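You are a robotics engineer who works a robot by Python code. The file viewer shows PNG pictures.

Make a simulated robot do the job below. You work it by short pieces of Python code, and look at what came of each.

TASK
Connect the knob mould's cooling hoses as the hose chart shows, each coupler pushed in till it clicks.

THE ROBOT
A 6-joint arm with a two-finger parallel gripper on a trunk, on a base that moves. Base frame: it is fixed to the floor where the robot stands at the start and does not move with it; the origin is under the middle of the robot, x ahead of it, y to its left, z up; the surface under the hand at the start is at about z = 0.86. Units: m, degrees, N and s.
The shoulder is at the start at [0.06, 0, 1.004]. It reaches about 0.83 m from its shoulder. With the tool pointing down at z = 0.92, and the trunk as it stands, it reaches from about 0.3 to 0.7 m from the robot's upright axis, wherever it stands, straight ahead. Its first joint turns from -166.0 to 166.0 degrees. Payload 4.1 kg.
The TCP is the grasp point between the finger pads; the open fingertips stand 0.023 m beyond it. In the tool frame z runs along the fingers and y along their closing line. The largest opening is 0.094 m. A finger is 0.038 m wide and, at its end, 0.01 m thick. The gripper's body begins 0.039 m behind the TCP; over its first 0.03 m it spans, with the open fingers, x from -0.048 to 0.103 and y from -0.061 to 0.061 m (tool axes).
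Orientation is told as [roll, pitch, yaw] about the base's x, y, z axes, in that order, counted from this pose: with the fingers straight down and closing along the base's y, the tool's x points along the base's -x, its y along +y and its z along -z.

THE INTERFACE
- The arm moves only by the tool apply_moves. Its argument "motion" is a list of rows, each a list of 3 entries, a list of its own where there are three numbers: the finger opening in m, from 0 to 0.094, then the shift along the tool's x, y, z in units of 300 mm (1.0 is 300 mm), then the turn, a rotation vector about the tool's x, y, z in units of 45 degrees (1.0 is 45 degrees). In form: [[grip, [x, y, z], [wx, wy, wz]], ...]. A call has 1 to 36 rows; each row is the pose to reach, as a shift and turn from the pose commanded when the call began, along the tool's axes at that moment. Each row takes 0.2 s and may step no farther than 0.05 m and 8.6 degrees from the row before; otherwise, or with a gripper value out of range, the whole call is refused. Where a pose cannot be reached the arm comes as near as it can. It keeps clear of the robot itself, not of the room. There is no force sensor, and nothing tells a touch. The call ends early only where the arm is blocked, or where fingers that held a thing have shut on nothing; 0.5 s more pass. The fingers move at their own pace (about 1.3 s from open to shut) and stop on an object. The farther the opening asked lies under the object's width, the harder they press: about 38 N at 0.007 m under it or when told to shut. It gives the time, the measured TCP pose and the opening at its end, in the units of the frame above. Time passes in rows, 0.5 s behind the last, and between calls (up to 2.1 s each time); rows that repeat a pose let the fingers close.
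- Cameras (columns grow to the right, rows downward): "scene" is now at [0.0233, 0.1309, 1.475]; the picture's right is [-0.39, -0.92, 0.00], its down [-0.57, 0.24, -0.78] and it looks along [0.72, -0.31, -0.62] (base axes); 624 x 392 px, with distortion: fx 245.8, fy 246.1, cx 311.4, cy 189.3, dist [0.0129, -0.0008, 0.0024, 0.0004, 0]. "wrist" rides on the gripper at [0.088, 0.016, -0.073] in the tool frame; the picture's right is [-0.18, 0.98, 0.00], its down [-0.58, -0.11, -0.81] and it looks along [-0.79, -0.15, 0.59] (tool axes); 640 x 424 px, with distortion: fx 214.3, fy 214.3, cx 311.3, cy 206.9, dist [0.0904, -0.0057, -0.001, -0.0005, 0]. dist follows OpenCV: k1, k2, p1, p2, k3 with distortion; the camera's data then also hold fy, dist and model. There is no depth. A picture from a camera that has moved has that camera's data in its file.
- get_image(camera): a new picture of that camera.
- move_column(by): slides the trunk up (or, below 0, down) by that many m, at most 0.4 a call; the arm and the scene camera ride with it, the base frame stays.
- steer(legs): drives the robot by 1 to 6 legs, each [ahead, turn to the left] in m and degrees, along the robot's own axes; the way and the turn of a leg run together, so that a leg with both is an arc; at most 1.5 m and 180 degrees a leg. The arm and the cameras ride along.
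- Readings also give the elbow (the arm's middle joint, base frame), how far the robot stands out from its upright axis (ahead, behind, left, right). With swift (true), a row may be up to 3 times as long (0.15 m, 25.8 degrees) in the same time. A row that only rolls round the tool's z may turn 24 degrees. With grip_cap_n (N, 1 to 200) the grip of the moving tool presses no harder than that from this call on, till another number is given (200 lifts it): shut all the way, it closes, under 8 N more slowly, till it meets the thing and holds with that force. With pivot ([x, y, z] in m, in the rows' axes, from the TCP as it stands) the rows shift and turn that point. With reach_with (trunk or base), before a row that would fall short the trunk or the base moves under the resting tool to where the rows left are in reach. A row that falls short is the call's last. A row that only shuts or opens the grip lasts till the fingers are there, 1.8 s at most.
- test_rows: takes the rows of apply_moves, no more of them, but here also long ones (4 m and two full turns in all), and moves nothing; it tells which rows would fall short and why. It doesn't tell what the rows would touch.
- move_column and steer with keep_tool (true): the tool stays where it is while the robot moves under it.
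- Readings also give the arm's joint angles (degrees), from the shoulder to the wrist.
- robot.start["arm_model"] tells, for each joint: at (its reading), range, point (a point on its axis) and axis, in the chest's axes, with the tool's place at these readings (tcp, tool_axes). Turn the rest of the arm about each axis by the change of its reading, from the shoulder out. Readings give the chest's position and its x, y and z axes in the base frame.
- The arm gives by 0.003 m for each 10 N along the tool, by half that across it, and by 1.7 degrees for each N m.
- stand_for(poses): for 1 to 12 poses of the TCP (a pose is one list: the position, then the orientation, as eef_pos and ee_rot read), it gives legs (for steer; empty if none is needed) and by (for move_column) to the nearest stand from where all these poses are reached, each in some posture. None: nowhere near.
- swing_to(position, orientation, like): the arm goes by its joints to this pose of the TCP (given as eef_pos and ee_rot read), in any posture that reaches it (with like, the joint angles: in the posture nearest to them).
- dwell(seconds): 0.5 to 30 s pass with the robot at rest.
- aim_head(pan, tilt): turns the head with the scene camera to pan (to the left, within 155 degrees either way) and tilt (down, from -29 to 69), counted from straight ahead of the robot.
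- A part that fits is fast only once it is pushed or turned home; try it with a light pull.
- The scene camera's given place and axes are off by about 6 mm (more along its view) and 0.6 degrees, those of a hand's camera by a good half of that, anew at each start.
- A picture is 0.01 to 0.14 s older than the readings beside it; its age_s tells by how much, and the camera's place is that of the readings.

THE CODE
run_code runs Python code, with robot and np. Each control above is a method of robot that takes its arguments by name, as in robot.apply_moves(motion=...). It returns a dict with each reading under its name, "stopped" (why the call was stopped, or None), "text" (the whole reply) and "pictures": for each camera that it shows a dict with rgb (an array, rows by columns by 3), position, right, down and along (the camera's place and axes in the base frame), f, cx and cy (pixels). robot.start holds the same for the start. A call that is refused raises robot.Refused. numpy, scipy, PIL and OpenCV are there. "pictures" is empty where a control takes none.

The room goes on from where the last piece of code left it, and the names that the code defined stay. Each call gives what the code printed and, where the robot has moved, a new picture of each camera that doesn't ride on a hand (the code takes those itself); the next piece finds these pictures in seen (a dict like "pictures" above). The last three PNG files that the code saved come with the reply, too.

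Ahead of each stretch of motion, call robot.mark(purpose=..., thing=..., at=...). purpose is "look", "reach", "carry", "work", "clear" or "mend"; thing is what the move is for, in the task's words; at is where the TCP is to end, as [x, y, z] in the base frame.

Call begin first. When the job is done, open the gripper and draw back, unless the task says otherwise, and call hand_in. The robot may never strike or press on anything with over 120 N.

Request:
begin()

```text
The code runs in /workdir/runs/start0.
time: 0.0
eef_pos: [0.3857, 0.1884, 1.2541]
ee_rot: [0.0, 0.0, 0.1]
grip_width: 0.0938
joint angles: [-29.9, 4.3, 0.0, 71.2, 0.0, 104.4, 29.9]
elbow: [0.1116, 0.029, 1.3133]
trunk travel left (down, up): [-0.434, 0.156]
robot x, y, heading: [-0.0008, 0.0002, 0.0]
stands out: [0.437, 0.255, 0.269, 0.268]
chest position: [-0.0005, -0.0, 1.0037]
chest axes: [[1.0, 0.0, 0.0], [0.0, 1.0, -0.0001], [0.0, 0.0001, 1.0]]
head pan, tilt: [-23.1, 38.4]
at 0 s; pictures: scene
```

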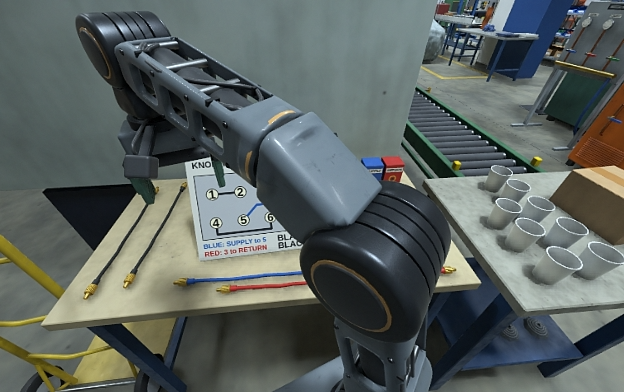

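```python
from PIL import Image
import cv2, json
print(robot.start.keys())
print(robot.start['arm_model'])
print(robot.start['text'])
def save(p,name,scale=2,box=None):
    im=Image.fromarray(p['rgb'])
    if box: im=im.crop(box)
    im=im.resize((int(im.width*scale),int(im.height*scale)),Image.LANCZOS)
    im.save(name)
r=robot.get_image(camera='wrist'); w0=r['pictures']['wrist']
print({k:v for k,v in w0.items() if k!='rgb'})
save(w0,'w0.png')
r=robot.get_image(camera='scene'); s0=r['pictures']['scene']
print({k:v for k,v in s0.items() if k!='rgb'})
save(s0,'s0.png',3)
print([m for m in dir(robot) if not m.startswith('_')])
```

```text
dict_keys(['stopped', 'text', 'time', 'eef_pos', 'ee_rot', 'grip_width', 'joint angles', 'elbow', 'trunk travel left (down, up)', 'robot x, y, heading', 'stands out', 'chest position', 'chest axes', 'head pan, tilt', 'pictures', 'arm_model'])
{'at': [-29.92, 4.32, 0.0, 71.24, 0.0, 104.44, 29.92], 'range': [[-164.0, 164.0], [-84.0, 118.0], [0.0, 0.0], [2.0, 147.0], [-164.0, 164.0], [-115.0, 115.0], [-172.0, 172.0]], 'point': [[0.06, -0.0001, -0.1608], [0.06, -0.0001, 0.0001], [0.0661, 0.0034, 0.0934], [0.1117, 0.0296, 0.3086], [0.1943, 0.0772, 0.3706], [0.3866, 0.1878, 0.4277], [0.3866, 0.1878, 0.3577]], 'axis': [[0.0, 0.0001, -1.0], [-0.4989, 0.8667, 0.0001], [0.0, 0.0, 0.0], [-0.4989, 0.8667, 0.0001], [0.8393, 0.4831, 0.2494], [-0.4988, 0.8667, 0.0], [0.0, 0.0001, -1.0]], 'slides': [False, False, False, False, False, False, False], 'tcp': [0.3866, 0.1878, 0.2507], 'tool_axes': [[-1.0, -0.0001, 0.0], [-0.0001, 1.0, 0.0001], [0.0, 0.0001, -1.0]]}
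time: 0.0
eef_pos: [0.3857, 0.1884, 1.2541]
ee_rot: [0.0, 0.0, 0.1]
grip_width: 0.0938
joint angles: [-29.9, 4.3, 0.0, 71.2, 0.0, 104.4, 29.9]
elbow: [0.1116, 0.029, 1.3133]
trunk travel left (down, up): [-0.434, 0.156]
robot x, y, heading: [-0.0008, 0.0002, 0.0]
stands out: [0.437, 0.255, 0.269, 0.268]
chest position: [-0.0005, -0.0, 1.0037]
chest axes: [[1.0, 0.0, 0.0], [0.0, 1.0, -0.0001], [0.0, 0.0001, 1.0]]
head pan, tilt: [-23.1, 38.4]
{'position': array([0.2994, 0.2037, 1.3272]), 'right': array([ 0.1841,  0.9829, -0.0027]), 'down': array([ 0.5816, -0.1067,  0.8064]), 'along': array([ 0.7924, -0.15  , -0.5912]), 'f': 214.3, 'cx': 311.3, 'cy': 206.9, 'fy': 214.3, 'dist': array([ 0.0904, -0.0057, -0.001 , -0.0005,  0.    ]), 'model': 'radial', 'age_s': 0.026}
{'position': array([0.0233, 0.1309, 1.475 ]), 'right': array([-3.924e-01, -9.198e-01,  1.000e-04]), 'down': array([-0.5717,  0.2439, -0.7833]), 'along': array([ 0.7205, -0.3075, -0.6216]), 'f': 245.8, 'cx': 311.4, 'cy': 189.3, 'fy': 246.1, 'dist': array([ 0.0129, -0.0008,  0.0024,  0.0004,  0.    ]), 'model': 'radial', 'age_s': 0.04}
['Refused', 'start']
at 0 s; pictures: w0.png, s0.png
```

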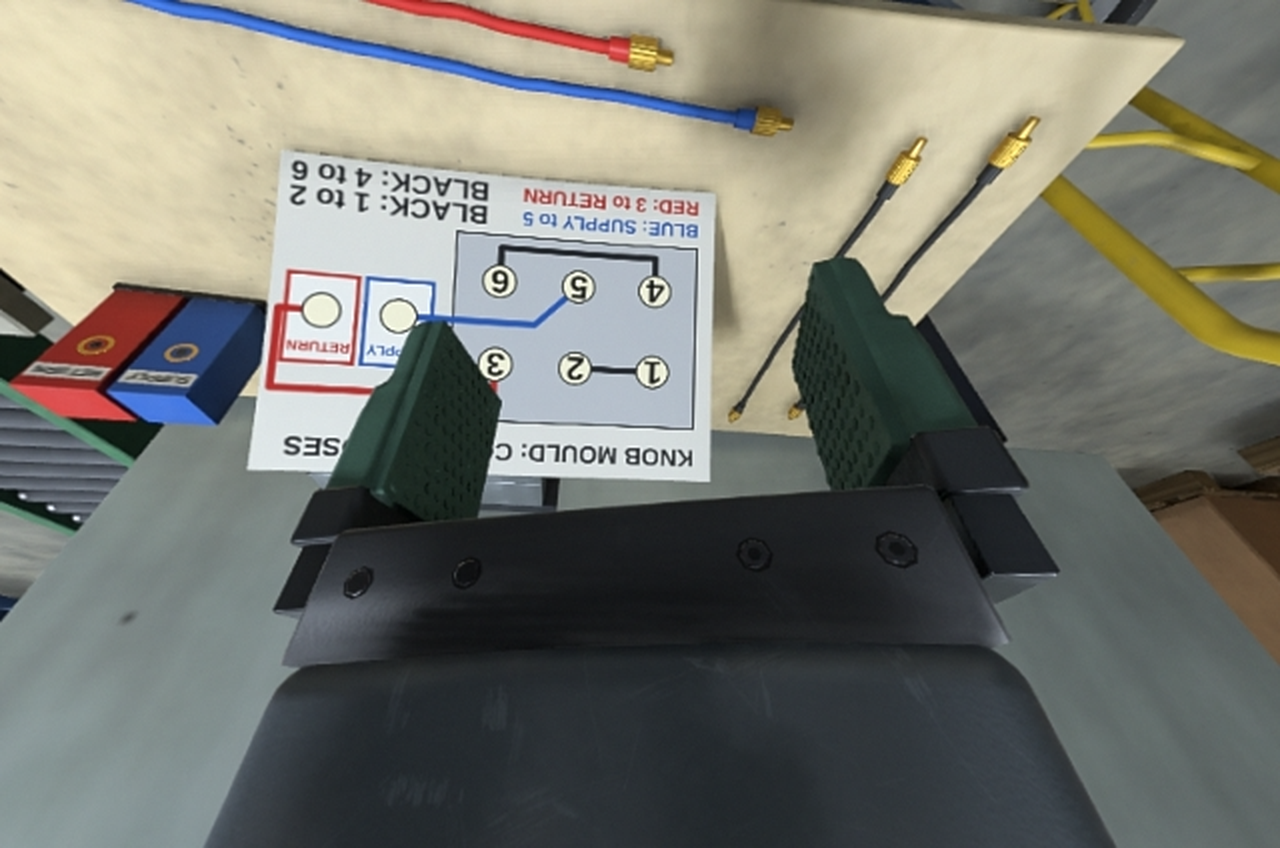

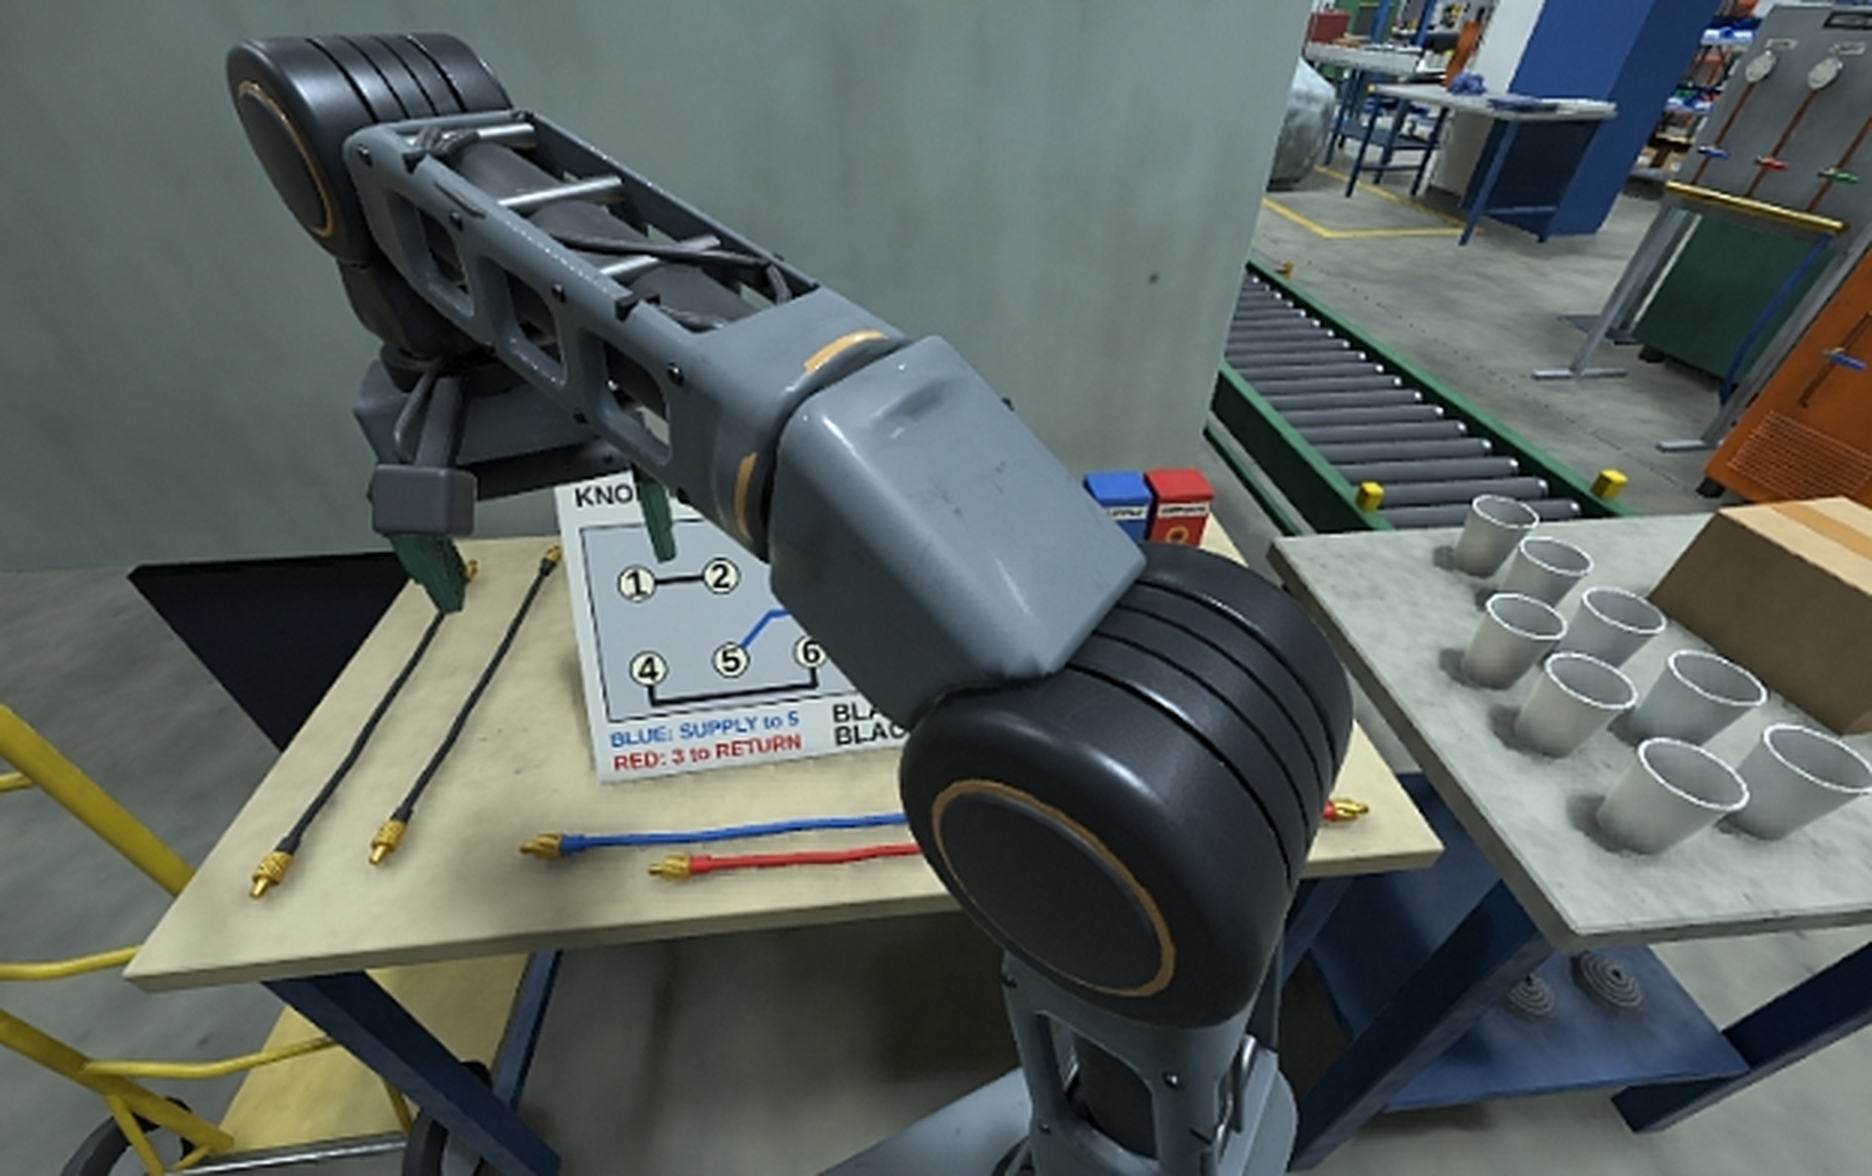

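```python
from scipy.spatial.transform import Rotation as Rot
def Kd(p):
    return np.array([[p['f'],0,p['cx']],[0,p.get('fy',p['f']),p['cy']],[0,0,1.]]), np.array(p['dist'],float)
def Rc(p):
    M=np.array([p['right'],p['down'],p['along']],float).T
    u,s,vt=np.linalg.svd(M); return u@vt
def ray(p,uv):
    K,d=Kd(p)
    n=cv2.undistortPointsIter(np.array([[uv]],float),K,d,None,None,(cv2.TERM_CRITERIA_COUNT|cv2.TERM_CRITERIA_EPS,100,1e-9))[0,0]
    v=Rc(p)@np.array([n[0],n[1],1.]); return np.array(p['position'],float),v/np.linalg.norm(v)
def onz(p,uv,z):
    o,v=ray(p,uv); return o+v*(z-o[2])/v[2]
def proj(p,X):
    K,d=Kd(p); X=np.atleast_2d(np.array(X,float))
    Xc=(X-np.array(p['position']))@Rc(p)
    return cv2.projectPoints(Xc,np.zeros(3),np.zeros(3),K,d)[0][:,0,:].squeeze()
def tri(obs):
    A=np.zeros((3,3));b=np.zeros(3)
    rs=[ray(p,uv) for p,uv in obs]
    for o,v in rs:
        M=np.eye(3)-np.outer(v,v);A+=M;b+=M@o
    X=np.linalg.solve(A,b)
    return X,[float(np.linalg.norm(np.cross(X-o,v))) for o,v in rs]
np.set_printoptions(precision=4,suppress=True)
W=lambda x,y:((x+.5)/2-.5,(y+.5)/2-.5)
S=lambda x,y:((x+.5)/3-.5,(y+.5)/3-.5)
for n,a,b in [('chart BL',W(716,193),S(602,782)),('chart TL',W(710,481),S(556,487)),('1',W(652,371),S(637,583)),('4',W(654,291),S(647,668)),('6',W(499,281),S(811,651)),('blue tip',W(793,124),S(521,849)),('red tip',W(673,58),S(650,869)),('bk1 tip',W(922,138),S(375,863)),('bk2 tip',W(1035,118),S(255,897)),('bk1 far',W(733,418),S(555,550)),('table corner',W(1183,38),S(125,975)),('return',W(96,345),S(1177,535))]:
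    print(n,tri([(w0,a),(s0,b)]))
im=Image.fromarray(w0['rgb']).rotate(180).crop((260,140,640,370)).resize((1520,920),Image.LANCZOS); im.save('a.png')
```

```text
chart BL (array([0.5438, 0.2551, 0.8746]), [0.0009439770596631143, 0.0009439770596631822])
chart TL (array([0.6003, 0.2125, 1.1683]), [0.005695266066985845, 0.005695266066986066])
1 (array([0.6002, 0.1752, 1.054 ]), [0.0017897873638291898, 0.0017897873638292464])
4 (array([0.5644, 0.1854, 0.9843]), [0.0027304939142485385, 0.0027304939142485667])
6 (array([0.5292, 0.0419, 0.9819]), [0.0023012480205989914, 0.0023012480205989666])
blue tip (array([0.4961, 0.323 , 0.8775]), [0.0018760690131168563, 0.001876069013116595])
red tip (array([0.4272, 0.2206, 0.8847]), [0.001581375084503092, 0.0015813750845030598])
bk1 tip (array([0.5384, 0.4419, 0.8692]), [0.0018757675087478414, 0.0018757675087478583])
bk2 tip (array([0.5467, 0.5319, 0.8654]), [0.001417623689116357, 0.0014176236891165165])
bk1 far (array([0.8291, 0.267 , 0.9592]), [0.0010765668219618841, 0.0010765668219621558])
table corner (array([0.5153, 0.6096, 0.8615]), [0.001384547673582765, 0.0013845476735828142])
return (array([ 0.542 , -0.3887,  0.9855]), [0.0012064502981601367, 0.0012064502981600537])
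at 0 s; pictures: a.png
```

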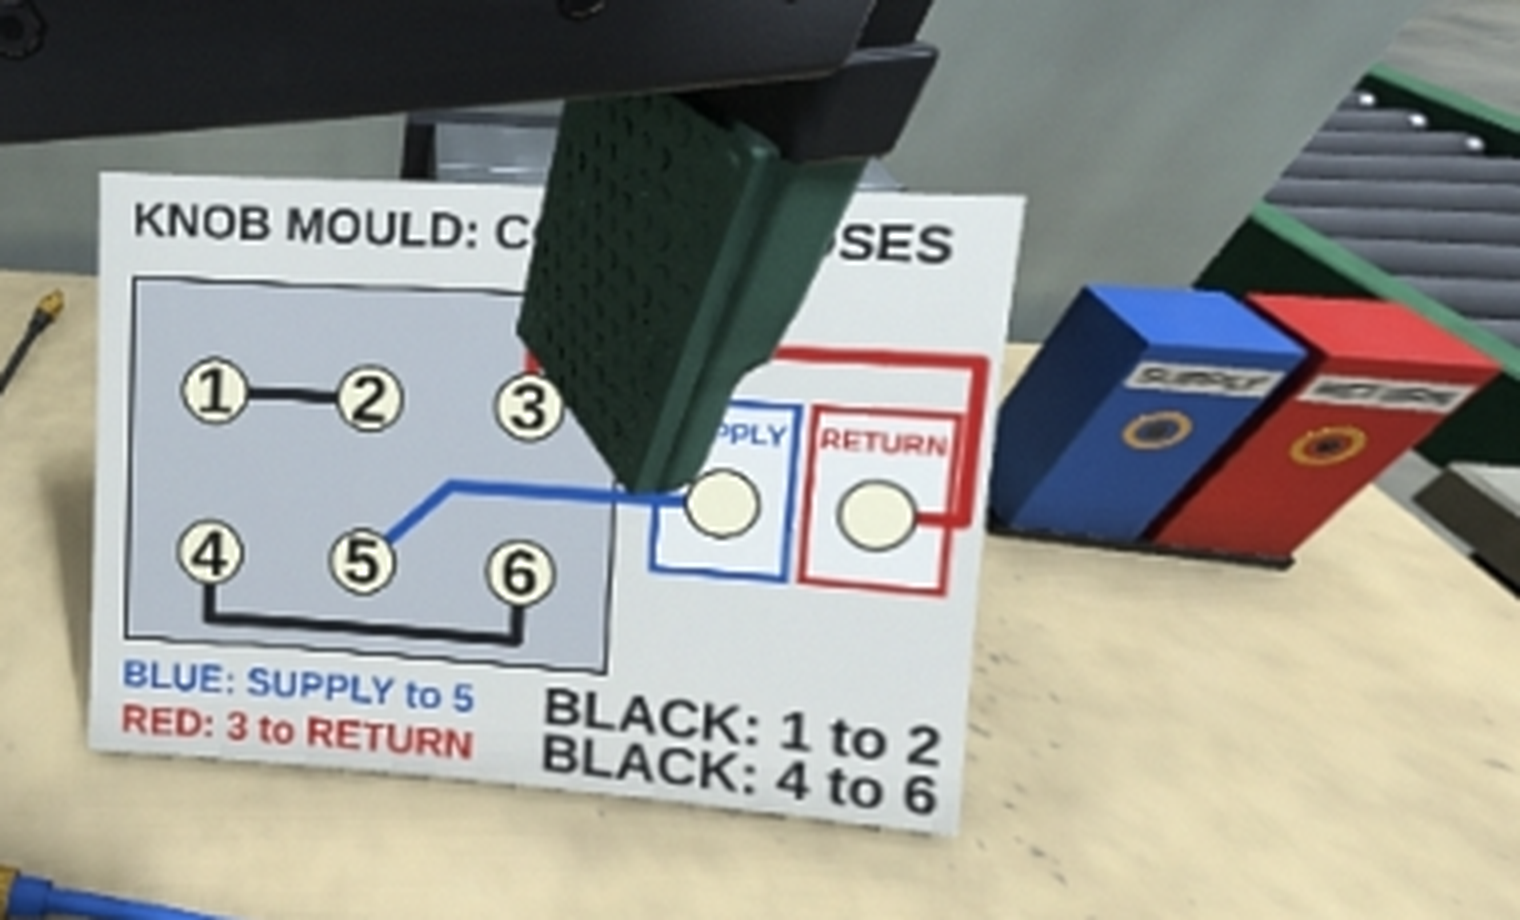

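```python
for n,b in [('FL',S(125,975)),('FR',S(1441,852)),('BL',S(430,540)),('BR',S(1218,490)),('chartBL',S(602,782)),('red other tip',S(1368,810)),('bk1far',S(555,548)),('bk2far',S(474,562))]:
    print(n,onz(s0,b,0.86))
for n,a in [('FL',W(1183,38)),('chartBL',W(716,193)),('chartBR',W(282,151)),('manifold FL',W(266,303)),('manifold FR',W(115,285)),('back edge',W(760,433)),('back edge',W(245,397)),('bk1far',W(733,420)),('bk2far',W(792,418)),('bk1',W(922,138)),('bk2',W(1035,118))]:
    print(n,onz(w0,a,0.86))
save(w0,'a.png',6,(120,200,320,290))
save(s0,'b.png',6,(170,110,420,290))
```

```text
FL [0.5175 0.6125 0.86  ]
FR [ 0.1826 -0.4318  0.86  ]
BL [1.0766 0.4538 0.86  ]
BR [ 0.7456 -0.6533  0.86  ]
chartBL [0.5562 0.259  0.86  ]
red other tip [ 0.2394 -0.4065  0.86  ]
bk1far [0.9872 0.2936 0.86  ]
bk2far [0.9963 0.3945 0.86  ]
FL [0.5153 0.6091 0.86  ]
chartBL [0.552  0.2558 0.86  ]
chartBR [ 0.4441 -0.1596  0.86  ]
manifold FL [ 0.5999 -0.3289  0.86  ]
manifold FR [ 0.5518 -0.4764  0.86  ]
back edge [1.0339 0.335  0.86  ]
back edge [ 0.7654 -0.523   0.86  ]
bk1far [0.9803 0.2835 0.86  ]
bk2far [0.9931 0.3884 0.86  ]
bk1 [0.5428 0.4445 0.86  ]
bk2 [0.549 0.534 0.86 ]
at 0 s; pictures: a.png, b.png
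```

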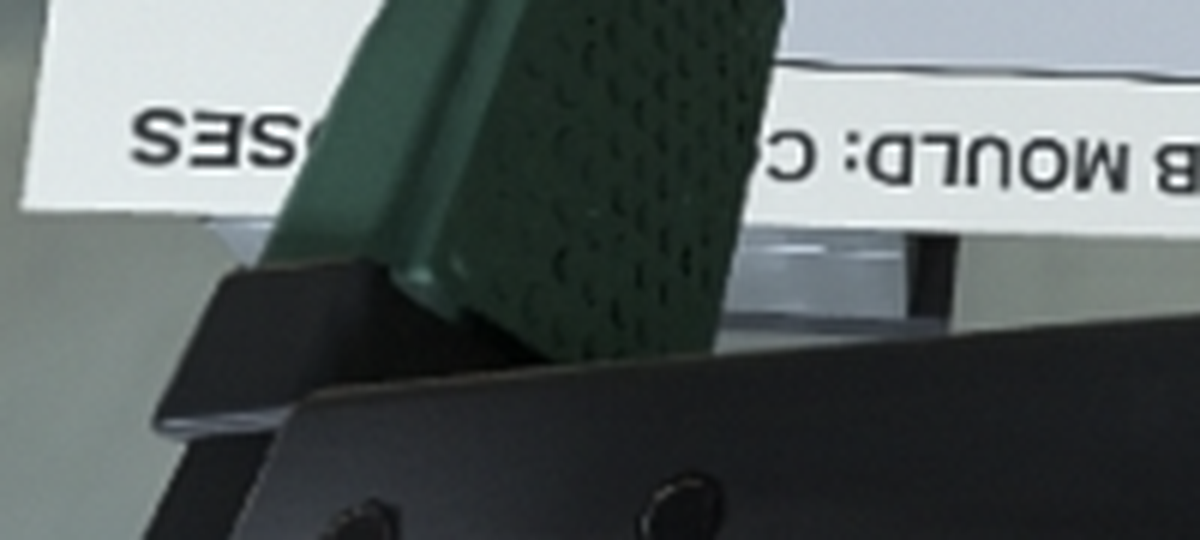

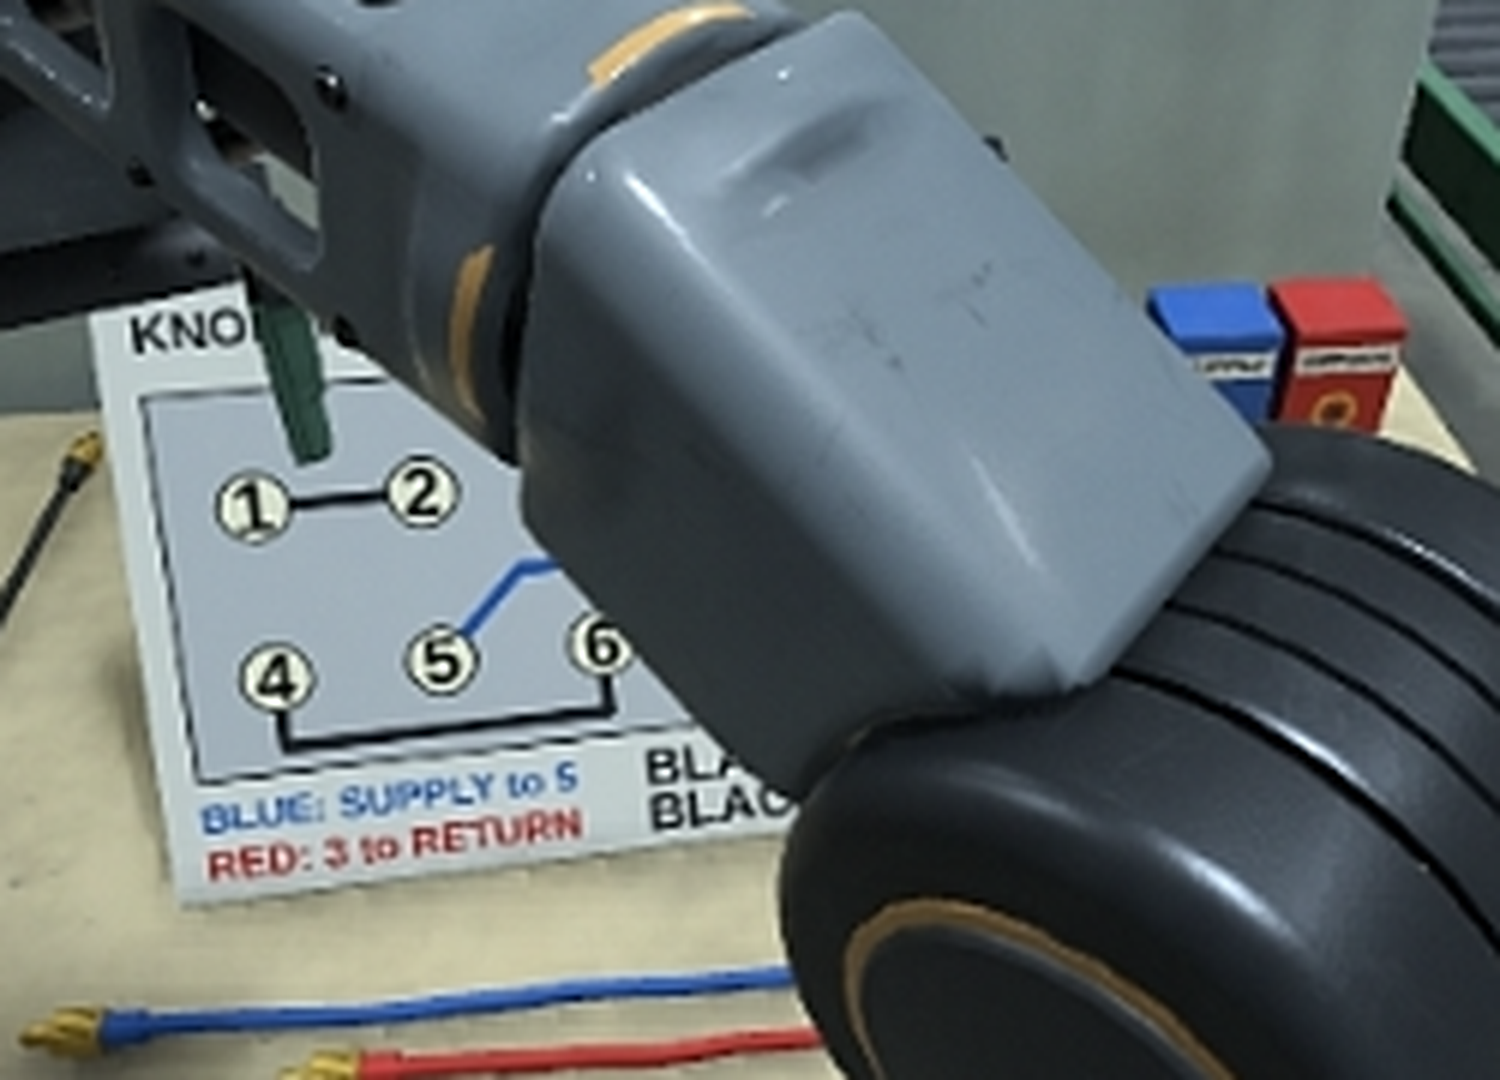

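```python
from scipy.spatial.transform import Slerp
TH=np.radians(-17.8)
U=np.array([np.cos(TH),np.sin(TH),0]);V=np.array([-np.sin(TH),np.cos(TH),0]);Z=np.array([0,0,1.])
def T(u,v,z): return U*u+V*v+Z*z
def iT(X): X=np.asarray(X); return np.array([X@U,X@V,X@Z])
R0=np.diag([-1.,1,-1])
def RPY(r,p,y): return Rot.from_euler('xyz',[r,p,y],degrees=True).as_matrix()@R0
def toRPY(R): return Rot.from_matrix(R@R0.T).as_euler('xyz',degrees=True)
st={'last':robot.start}
def cur():
    r=st['last']; return np.array(r['eef_pos'],float),RPY(*r['ee_rot'])
def show(r):
    st['last']=r
    p,R=cur()
    print('t',r['time'],'stopped',r['stopped'],'pos',p,'uvz',iT(p),'rot',r['ee_rot'],'grip',r['grip_width'],'\n  q',r['joint angles'],'trunk',r['trunk travel left (down, up)'],'base',r['robot x, y, heading'])
    return r
def row(p0,R0_,p,R,g):
    return [float(g),(R0_.T@(p-p0)/0.3).tolist(),(np.degrees(Rot.from_matrix(R0_.T@R).as_rotvec())/45).tolist()]
def onplane(p,uv,P0,n):
    o,v=ray(p,uv); return o+v*((P0-o)@n)/(v@n)
for a in [W(558,482),W(558,505),W(310,474),W(181,352),W(96,345)]:
    print(iT(onplane(w0,a,T(0.68,0,0),U)))
for a in [W(710,481),W(248,469)]:
    for u in (0.5,0.53,0.56): print(iT(onplane(w0,a,T(u,0,0),U)))
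# fit rectangle for the chart
from scipy.optimize import least_squares
def chartpts(x):
    c=np.array([x[0],x[1],0.862]);a=x[2];t=x[3];w=x[4];h=x[5]
    uu=np.array([np.cos(a),np.sin(a),0]);vv=np.array([-np.sin(a),np.cos(a),0]);up=Z*np.cos(t)+uu*np.sin(t)
    return np.array([c+vv*w/2,c-vv*w/2,c+vv*w/2+up*h,c-vv*w/2+up*h])
def f(x):
    P=chartpts(x)
    return np.r_[(proj(w0,P)-np.array([W(716,193),W(282,151),W(710,481),W(248,469)])).ravel(),(proj(s0,P[[0,2]])-np.array([S(602,782),S(556,487)])).ravel()*0.3]
s=least_squares(f,[0.5,0.05,-0.25,0.25,0.43,0.3]);print(s.x,np.degrees(s.x[2:4]),s.fun);print(chartpts(s.x),[iT(q) for q in chartpts(s.x)])
chart0=s.x.copy()
p,R=cur()
print(robot.test_rows(motion=[row(p,R,T(0.52,0.2,1.28),RPY(0,0,-104.6),0.094)])['text'])
```

```text
[0.68   0.2661 1.0945]
[0.68   0.2688 1.1229]
[0.68   0.0092 1.0994]
[ 0.68   -0.1806  0.9487]
[ 0.68   -0.2573  0.9498]
[0.5    0.3851 1.1777]
[0.53   0.3959 1.1615]
[0.56   0.4067 1.1454]
[0.5    0.0836 1.1874]
[0.53   0.0618 1.1723]
[0.56   0.0399 1.1571]
[ 0.4972  0.0487 -0.2528  0.5253  0.4276  0.3037] [-14.4833  30.0958] [ 0.0825 -0.1498 -0.0012  0.1611  0.0967  0.0069 -0.0118 -0.319   0.3355
  0.2048  0.3093 -1.6327]
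[[ 0.5507  0.2557  0.862 ]
 [ 0.4437 -0.1582  0.862 ]
 [ 0.6981  0.2176  1.1248]
 [ 0.5912 -0.1963  1.1248]] [array([0.4461, 0.4118, 0.862 ]), array([ 0.4709, -0.015 ,  0.862 ]), array([0.5982, 0.4206, 1.1248]), array([ 0.6229, -0.0062,  1.1248])]
would fall short: row 1 (row 1: joint 5 at its end (1 is at the shoulder); short by 0.066 m and 29.0 degrees; the last pose is in reach with the trunk moved by 0.15 m; with reach_with the robot looks for a place from which the rows are in reach)
at 0 s; pictures: scene
```

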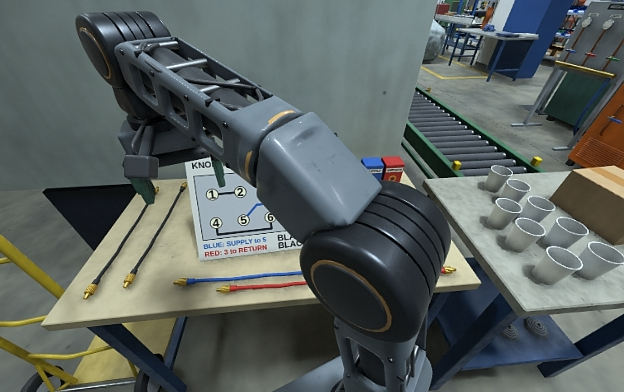

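```python
AM=robot.start['arm_model']
AT=np.array(AM['at']);PT=np.array(AM['point']);AX=np.array(AM['axis']);RG=np.array(AM['range']);IDX=[0,1,3,4,5,6]
def rotm(a,t):
    a=a/np.linalg.norm(a);K=np.array([[0,-a[2],a[1]],[a[2],0,-a[0]],[-a[1],a[0],0]]);return np.eye(3)+np.sin(t)*K+(1-np.cos(t))*K@K
def chest(r=None):
    r=r or st['last']; return np.array(r['chest position'],float),np.array(r['chest axes'],float).T
def fk(q,ch=None,pts=False):
    c,C=ch or chest()
    R=np.eye(3);t=np.zeros(3);P=[]
    for i in IDX:
        P.append(c+C@(R@PT[i]+t))
        Ri=rotm(AX[i],np.radians(q[i]-AT[i]));t=t+R@(PT[i]-Ri@PT[i]);R=R@Ri
    p=c+C@(R@np.array(AM['tcp'])+t);Rt=C@R@np.array(AM['tool_axes']).T
    return (p,Rt,P) if pts else (p,Rt)
def ik(p,R,q0=None,ch=None):
    q0=np.array(st['last']['joint angles'] if q0 is None else q0,float)
    def f(x):
        q=np.zeros(7);q[IDX]=x;pp,RR=fk(q,ch)
        return np.r_[(pp-p)*1000,np.degrees(Rot.from_matrix(RR@R.T).as_rotvec())*2,(x-q0[IDX])*1e-3]
    s=least_squares(f,np.clip(q0[IDX],RG[IDX,0]+.01,RG[IDX,1]-.01),bounds=(RG[IDX,0],RG[IDX,1]),max_nfev=60)
    q=np.zeros(7);q[IDX]=s.x
    return q,float(np.linalg.norm(s.fun[:6]))
def chest_at(x,y,h,z):
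    return np.array([x,y,z]),rotm(Z,np.radians(h))
def path(wps,v=0.2,w=35.,p0R0=None,g0=None,blend=0.35):
    """wps: list of (p,R,g). returns list of (p,R,g) at 0.2 s steps, eased at both ends, corners rounded"""
    p0,Rr=p0R0 or st.get('cmd') or cur()
    g0=st.get('g',0.094) if g0 is None else g0
    P=[np.array(p0)]+[np.array(a[0],float) for a in wps];Rs=[Rr]+[a[1] for a in wps];G=[g0]+[a[2] for a in wps]
    sp=[(a[3] if len(a)>3 else v) for a in wps]
    d=[max(np.linalg.norm(P[i+1]-P[i])/sp[i],np.degrees(Rot.from_matrix(Rs[i].T@Rs[i+1]).magnitude())/w,1e-3) for i in range(len(wps))]
    tt=np.r_[0,np.cumsum(d)];L=tt[-1];ta=min(0.4,L)
    n=max(1,int(np.ceil((L+ta)/0.2)));sl=Slerp(tt,Rot.from_matrix(np.array(Rs)));P=np.array(P)
    def sof(t):
        Tt=L+ta
        return t*t/(2*ta) if t<ta else (L-(Tt-t)**2/(2*ta) if t>Tt-ta else t-ta/2)
    lin=lambda s:np.array([np.interp(s,tt,P[:,k]) for k in range(3)])
    out=[]
    for k in range(1,n+1):
        s=min(L,sof((L+ta)*k/n));pp=lin(s)
        for j in range(1,len(tt)-1):
            b=min(blend,d[j-1]*0.45,d[j]*0.45)
            if abs(s-tt[j])<b:
                a=(s-tt[j]+b)/(2*b);pp=(1-a)**2*lin(tt[j]-b)+2*a*(1-a)*P[j]+a*a*lin(tt[j]+b)
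        out.append((pp,sl(s).as_matrix(),float(np.interp(s,tt,G))))
    return out
def run(pl,test=False,**kw):
    r=None
    for i in range(0,len(pl),36):
        p0,Rr=st.get('cmd') or cur();seg=pl[i:i+36]
        rows=[row(p0,Rr,*a) for a in seg]
        if test:
            print(robot.test_rows(motion=rows)['text']);continue
        r=robot.apply_moves(motion=rows,**kw);show(r);st['g']=seg[-1][2]
        if r['stopped']:
            st['cmd']=None;print(r['text']);return r
        st['cmd']=(seg[-1][0],seg[-1][1])
        p,R=cur();print('  err mm',iT(p-seg[-1][0])*1000,'deg',np.degrees(Rot.from_matrix(R@seg[-1][1].T).as_rotvec()))
    return r
def check(pl,q0=None,ch=None,every=3):
    q=q0
    for i,a in enumerate(pl):
        q,e=ik(a[0],a[1],q,ch)
        if i%every==0 or i==len(pl)-1 or e>1: print(i,iT(a[0]),np.round(q[IDX]),round(e,1))
    return q
def pic(c): return robot.get_image(camera=c)['pictures'][c]
chU=chest_at(0,0,0,1.15)
Rl=rotm(V,np.radians(-40))@RPY(0,0,-100)
pl=path([(T(0.64,0.36,1.24),Rl,0.094)],p0R0=(cur()[0]+Z*0.146,cur()[1]))
check(pl,ch=chU)
print(iT(pl[-1][0]+Rl@np.array([0.088,0.016,-0.073])),iT(Rl@np.array([-0.79,-0.15,0.59])))
```

```text
0 [0.3146 0.2982 1.3977] [-30.   4.  72.   0. 103.  31.] 0.0
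3 [0.3709 0.3089 1.3704] [-25.   7.  73.  -0.  91.  43.] 0.0
6 [0.4333 0.3208 1.3402] [-22.  12.  74.  -2.  78.  58.] 0.0
9 [0.4956 0.3326 1.31  ] [-20.  18.  72.  -7.  66.  76.] 0.0
12 [0.558  0.3444 1.2798] [-19.  27.  67. -14.  58.  97.] 0.0
15 [0.6202 0.3562 1.2496] [-18.  39.  54. -24.  56. 120.] 0.0
17 [0.64 0.36 1.24] [-18.  44.  48. -27.  57. 127.] 0.0
[0.5961 0.4494 1.2984] [ 0.3475 -0.803  -0.4786]
at 0 s; pictures: none, as the robot has not moved
```

```python
tgt=T(0.65,0.40,1.25)
robot.mark(purpose='look',thing='knob mould behind the hose chart',at=tgt.tolist())
show(robot.move_column(by=0.146)); st['cmd']=None
w1=pic('wrist'); s1=pic('scene')
run(path([(tgt,Rl,0.094)]))
w2=pic('wrist'); s2=pic('scene')
def saver(p,name,scale=2):
    Image.fromarray(p['rgb']).rotate(180).resize((640*scale,424*scale),Image.LANCZOS).save(name)
save(w1,'w1.png');save(w2,'w2.png');save(s2,'s2.png',3)
```

```text
t 2.3 stopped None pos [0.386  0.1878 1.399 ] uvz [0.3101 0.2968 1.399 ] rot [0.0, 0.0, 0.1] grip 0.0938 
  q [-30.0, 4.2, 0.0, 71.4, 0.0, 104.4, 29.9] trunk [-0.58, 0.01] base [-0.0008, 0.0002, 0.0]
t 6.3 stopped None pos [0.7347 0.1824 1.2534] uvz [0.6438 0.3983 1.2534] rot [39.1, -5.7, -100.3] grip 0.0938 
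  q [-20.8, 62.2, 0.0, 12.1, -24.0, 74.2, 119.1] trunk [-0.58, 0.01] base [-0.0008, 0.0002, 0.0]
  err mm [-6.2294 -1.7373  3.4   ] deg [-0.5607  0.7568  1.45  ]
at 6 s; pictures: scene, w1.png, w2.png, s2.png
```

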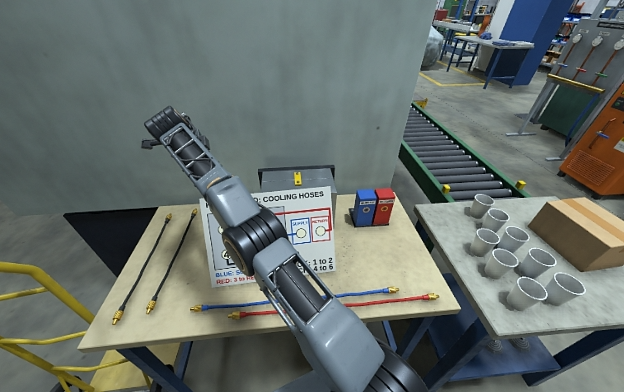

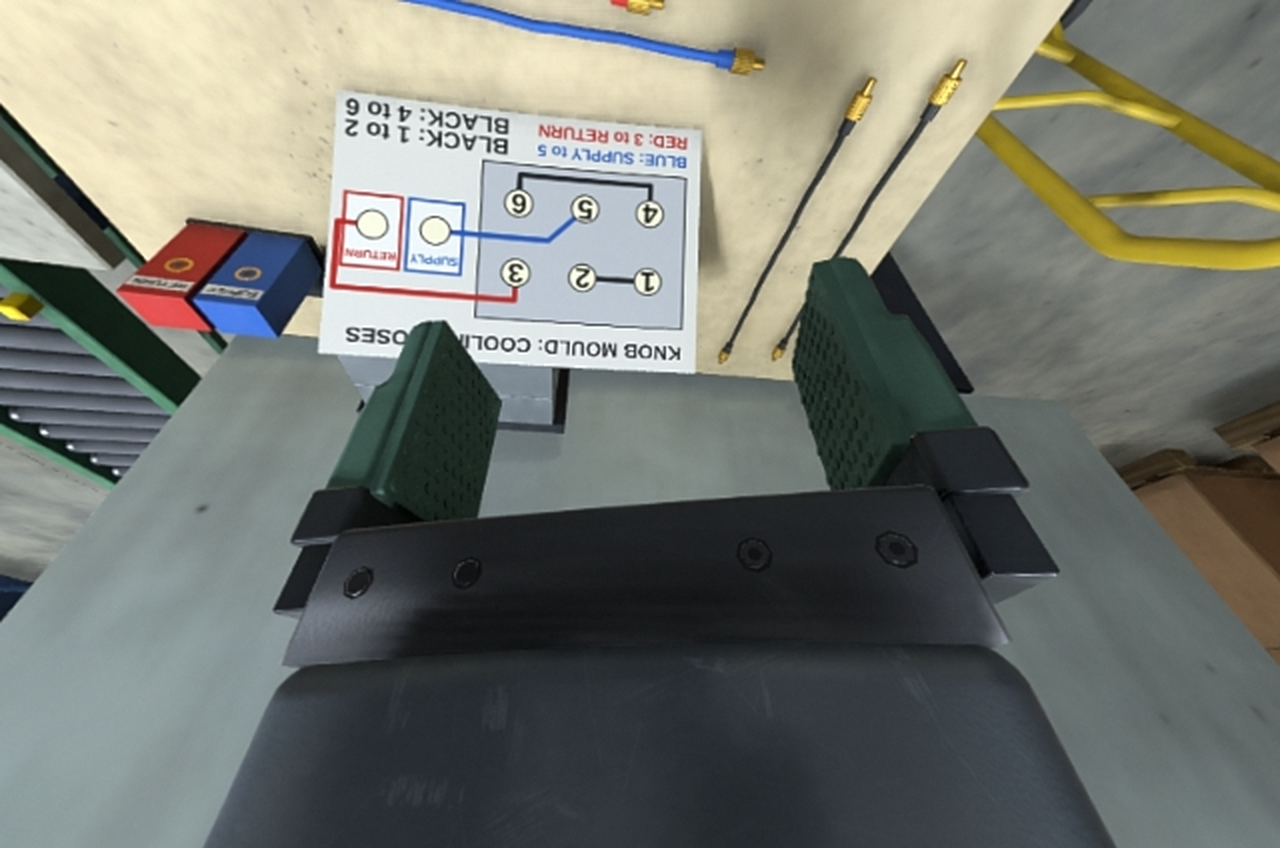

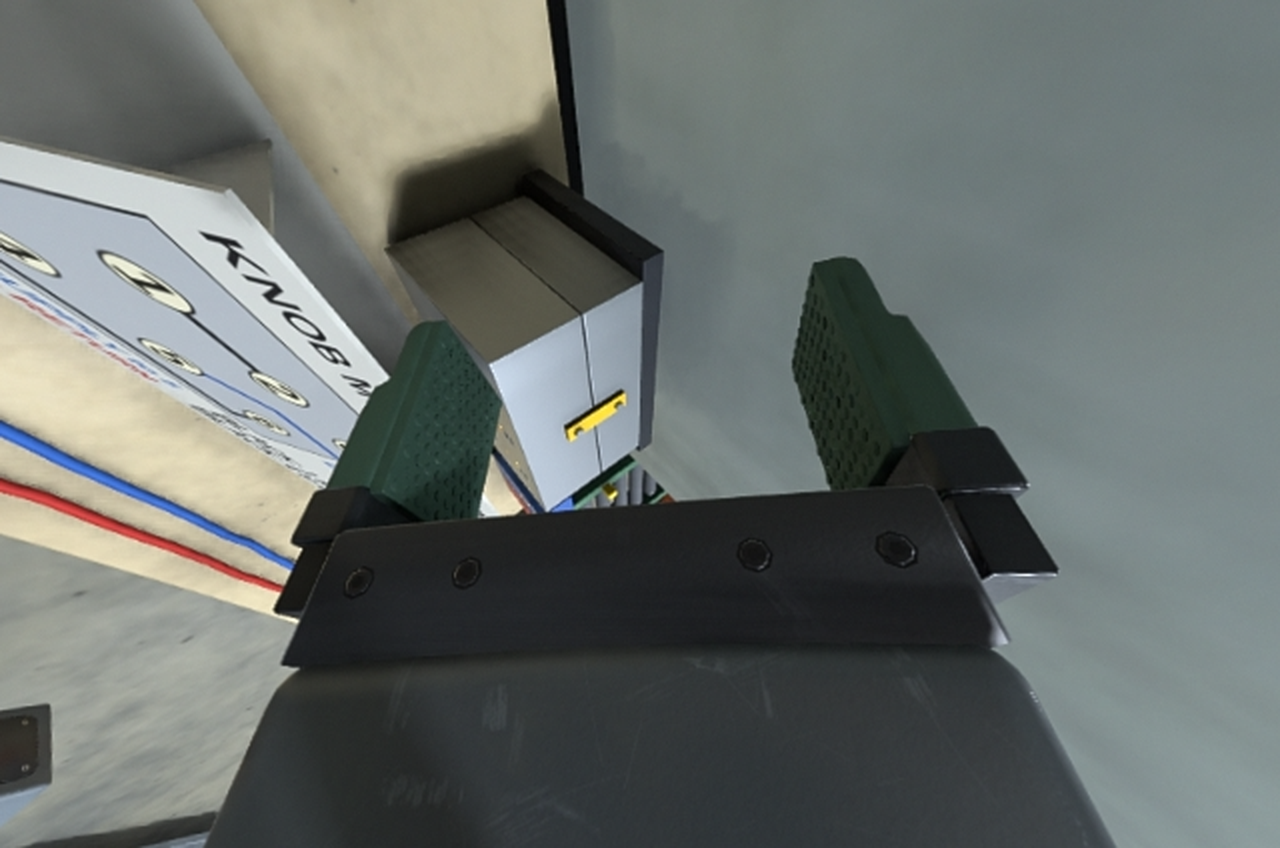

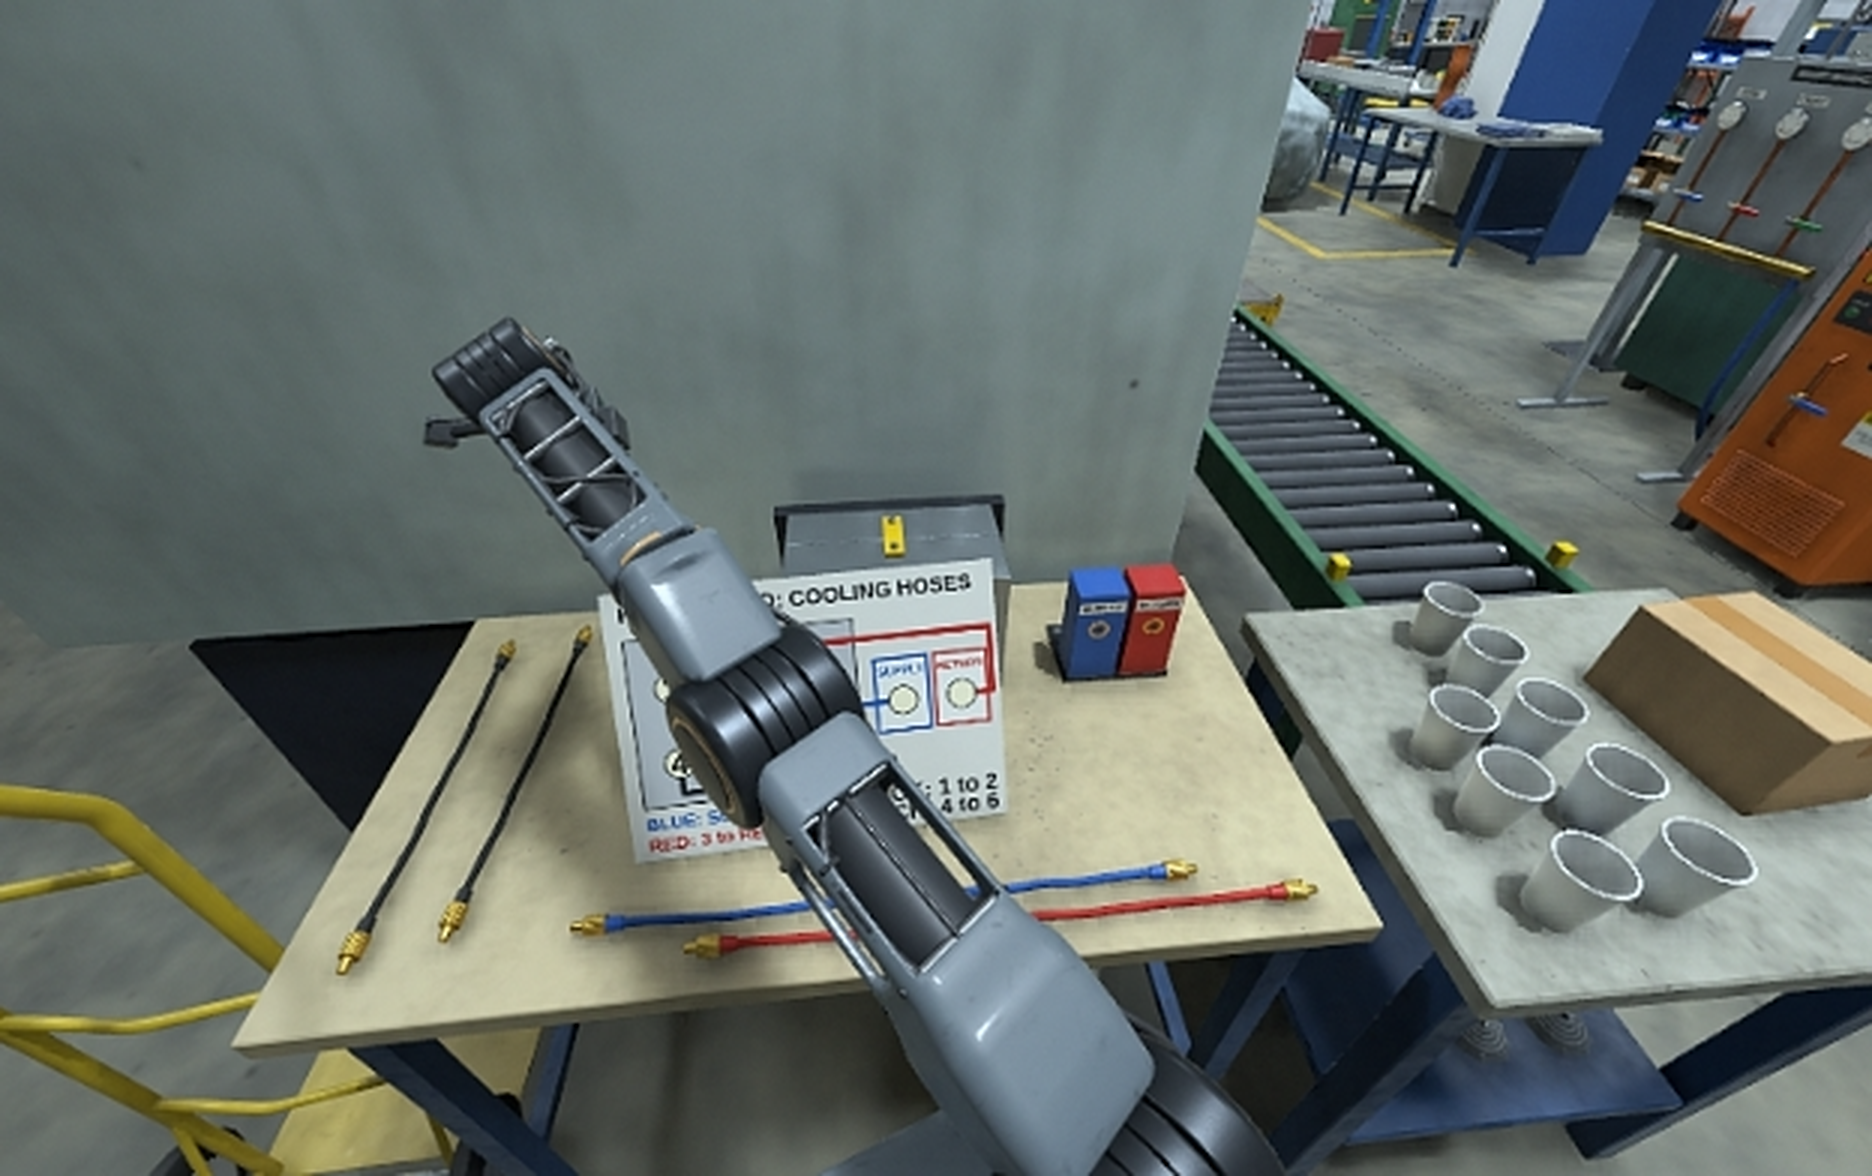

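```python
def zoom(p,box,scale,name,gamma=1.0,marks=None):
    a=p['rgb'][box[1]:box[3],box[0]:box[2]].astype(float)/255
    a=cv2.resize((a**gamma*255).astype(np.uint8),None,fx=scale,fy=scale,interpolation=cv2.INTER_CUBIC)
    if marks is not None:
        for m in np.atleast_2d(marks):
            cv2.circle(a,(int(round((m[0]-box[0]+.5)*scale-.5)),int(round((m[1]-box[1]+.5)*scale-.5))),2,(255,0,255),-1)
    if name: Image.fromarray(a).save(name)
    return a
zoom(w2,(0,0,340,270),4,'a.png',0.7)
for n,a in [('foot back edge',W(192,0)),('foot back edge',W(412,326)),('mould FL',W(387,248)),('mould BL',W(525,195)),('strut',W(270,141)),('table back',W(548,0))]:
    print(n,iT(onz(w2,a,0.86)))
print(iT(w2['position']))
for z in (1.08,1.1,1.12): print([iT(onz(w2,a,z)) for a in (W(490,362),W(545,510),W(641,283))])
print(tri([(w2,W(228,191)),(w1,W(695,372)),(w0,W(710,481))]))
print(iT(tri([(w2,W(228,191)),(w1,W(695,372)),(w0,W(710,481))])[0]))
for a in (W(270,141),W(272,228),W(170,167)):
    print([iT(onplane(w2,a,T(0,v,0),V)) for v in (0.2,0.3,0.35,0.4)])
```

```text
foot back edge [0.6354 0.4066 0.86  ]
foot back edge [0.6497 0.1476 0.86  ]
mould FL [0.6654 0.2377 0.86  ]
mould BL [0.8228 0.2386 0.86  ]
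strut [0.6287 0.3362 0.86  ]
table back [0.884 0.38  0.86 ]
[0.5998 0.4864 1.3114]
[array([0.6597, 0.2593, 1.08  ]), array([0.6568, 0.0062, 1.08  ]), array([0.804 , 0.2571, 1.08  ])]
[array([0.6545, 0.2789, 1.1   ]), array([0.6518, 0.0477, 1.1   ]), array([0.7863, 0.2769, 1.1   ])]
[array([0.6493, 0.2985, 1.12  ]), array([0.6469, 0.0892, 1.12  ]), array([0.7687, 0.2967, 1.12  ])]
(array([0.6924, 0.2166, 1.1281]), [0.0019571889681482472, 0.0012070862296748217, 0.000778254216799073])
[0.5931 0.4179 1.1281]
[array([0.6549, 0.2   , 0.4503]), array([0.6357, 0.3   , 0.751 ]), array([0.6261, 0.35  , 0.9014]), array([0.6164, 0.4   , 1.0517])]
[array([0.5918, 0.2   , 0.6779]), array([0.5946, 0.3   , 0.8991]), array([0.596 , 0.35  , 1.0097]), array([0.5974, 0.4   , 1.1204])]
[array([0.5376, 0.2   , 0.4636]), array([0.5593, 0.3   , 0.7597]), array([0.5702, 0.35  , 0.9077]), array([0.5811, 0.4   , 1.0557])]
at 6 s; pictures: a.png
```

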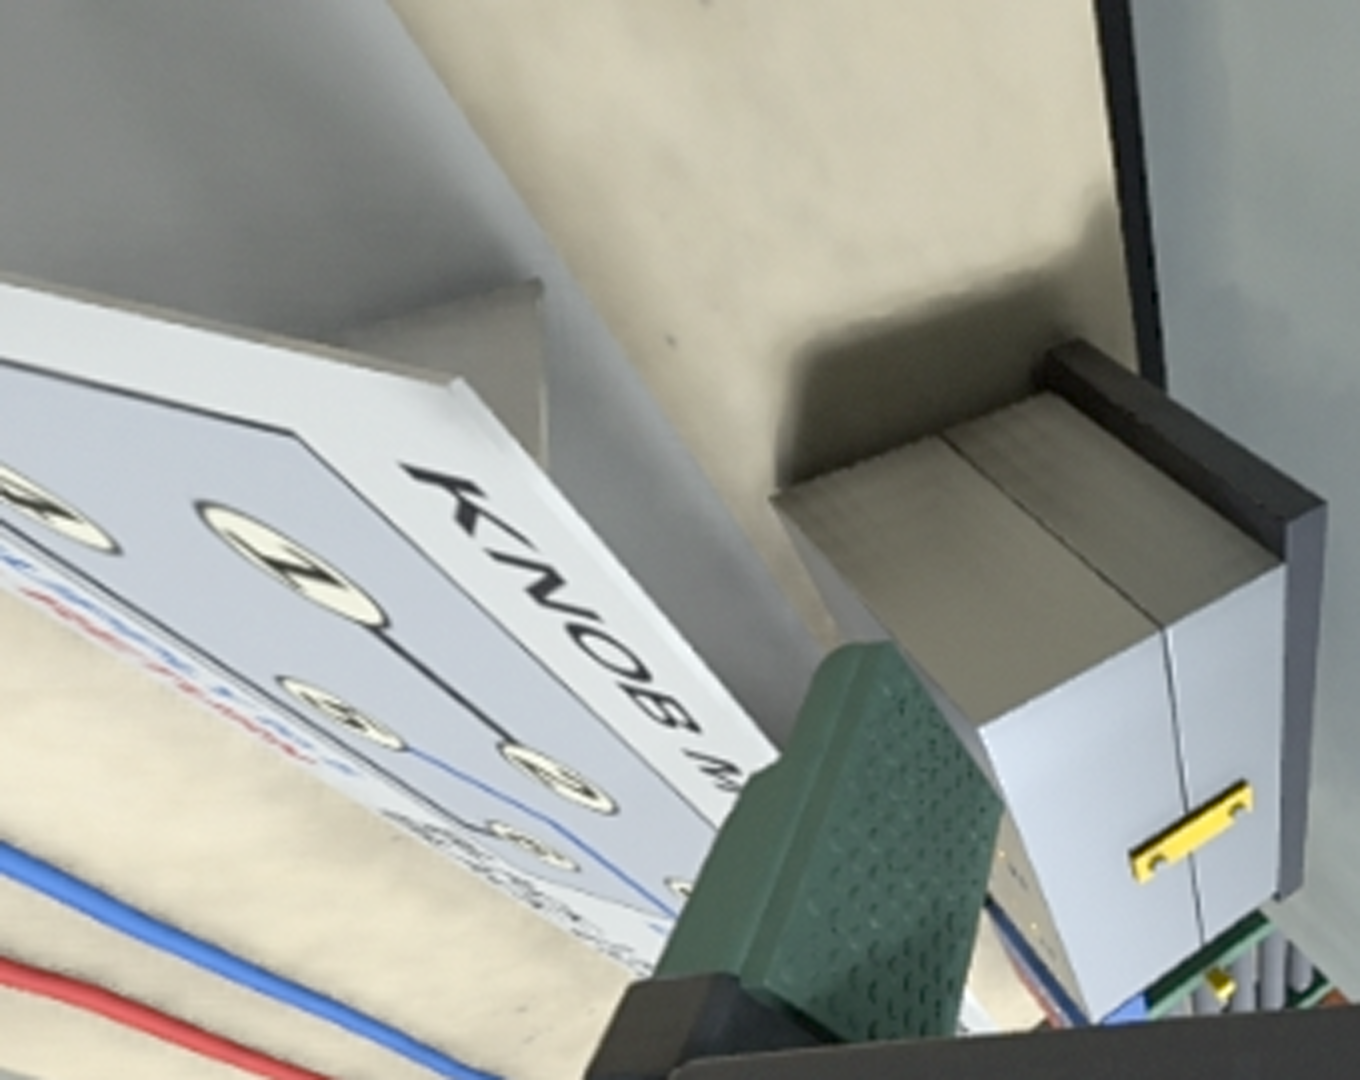

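```python
for n,a in [('wall',S(30,645)),('wall',S(195,640)),('wall',S(470,620)),('wall R',S(1172,565))]:
    print(n,iT(onz(s2,a,0)))
print('cup table corner',iT(tri([(s0,S(1570,933)),(s2,S(1490,1005))])[0]),iT(tri([(s0,S(1270,540)),(s2,S(1243,616)),(w1,W(122,268))])[0]))
robot.mark(purpose='look',thing='floor beside the bench',at=cur()[0].tolist())
r=show(robot.aim_head(pan=25,tilt=66)); print(r['stands out'])
s3=pic('scene'); save(s3,'s3.png',3)
```

```text
wall [1.9134 2.7712 0.    ]
wall [1.8852 2.2844 0.    ]
wall [1.8961 1.4703 0.    ]
wall R [ 1.963  -0.8985  0.    ]
cup table corner [ 0.2393 -0.4366  0.8354] [ 0.7513 -0.3986  0.8826]
t 7.9 stopped None pos [0.7352 0.1827 1.2529] uvz [0.6442 0.3987 1.2529] rot [39.1, -5.7, -100.2] grip 0.0938 
  q [-20.8, 62.1, 0.0, 12.3, -24.0, 74.0, 119.1] trunk [-0.58, 0.01] base [-0.0008, 0.0002, 0.0]
[0.797, 0.255, 0.31, 0.268]
at 8 s; pictures: scene, s3.png
```

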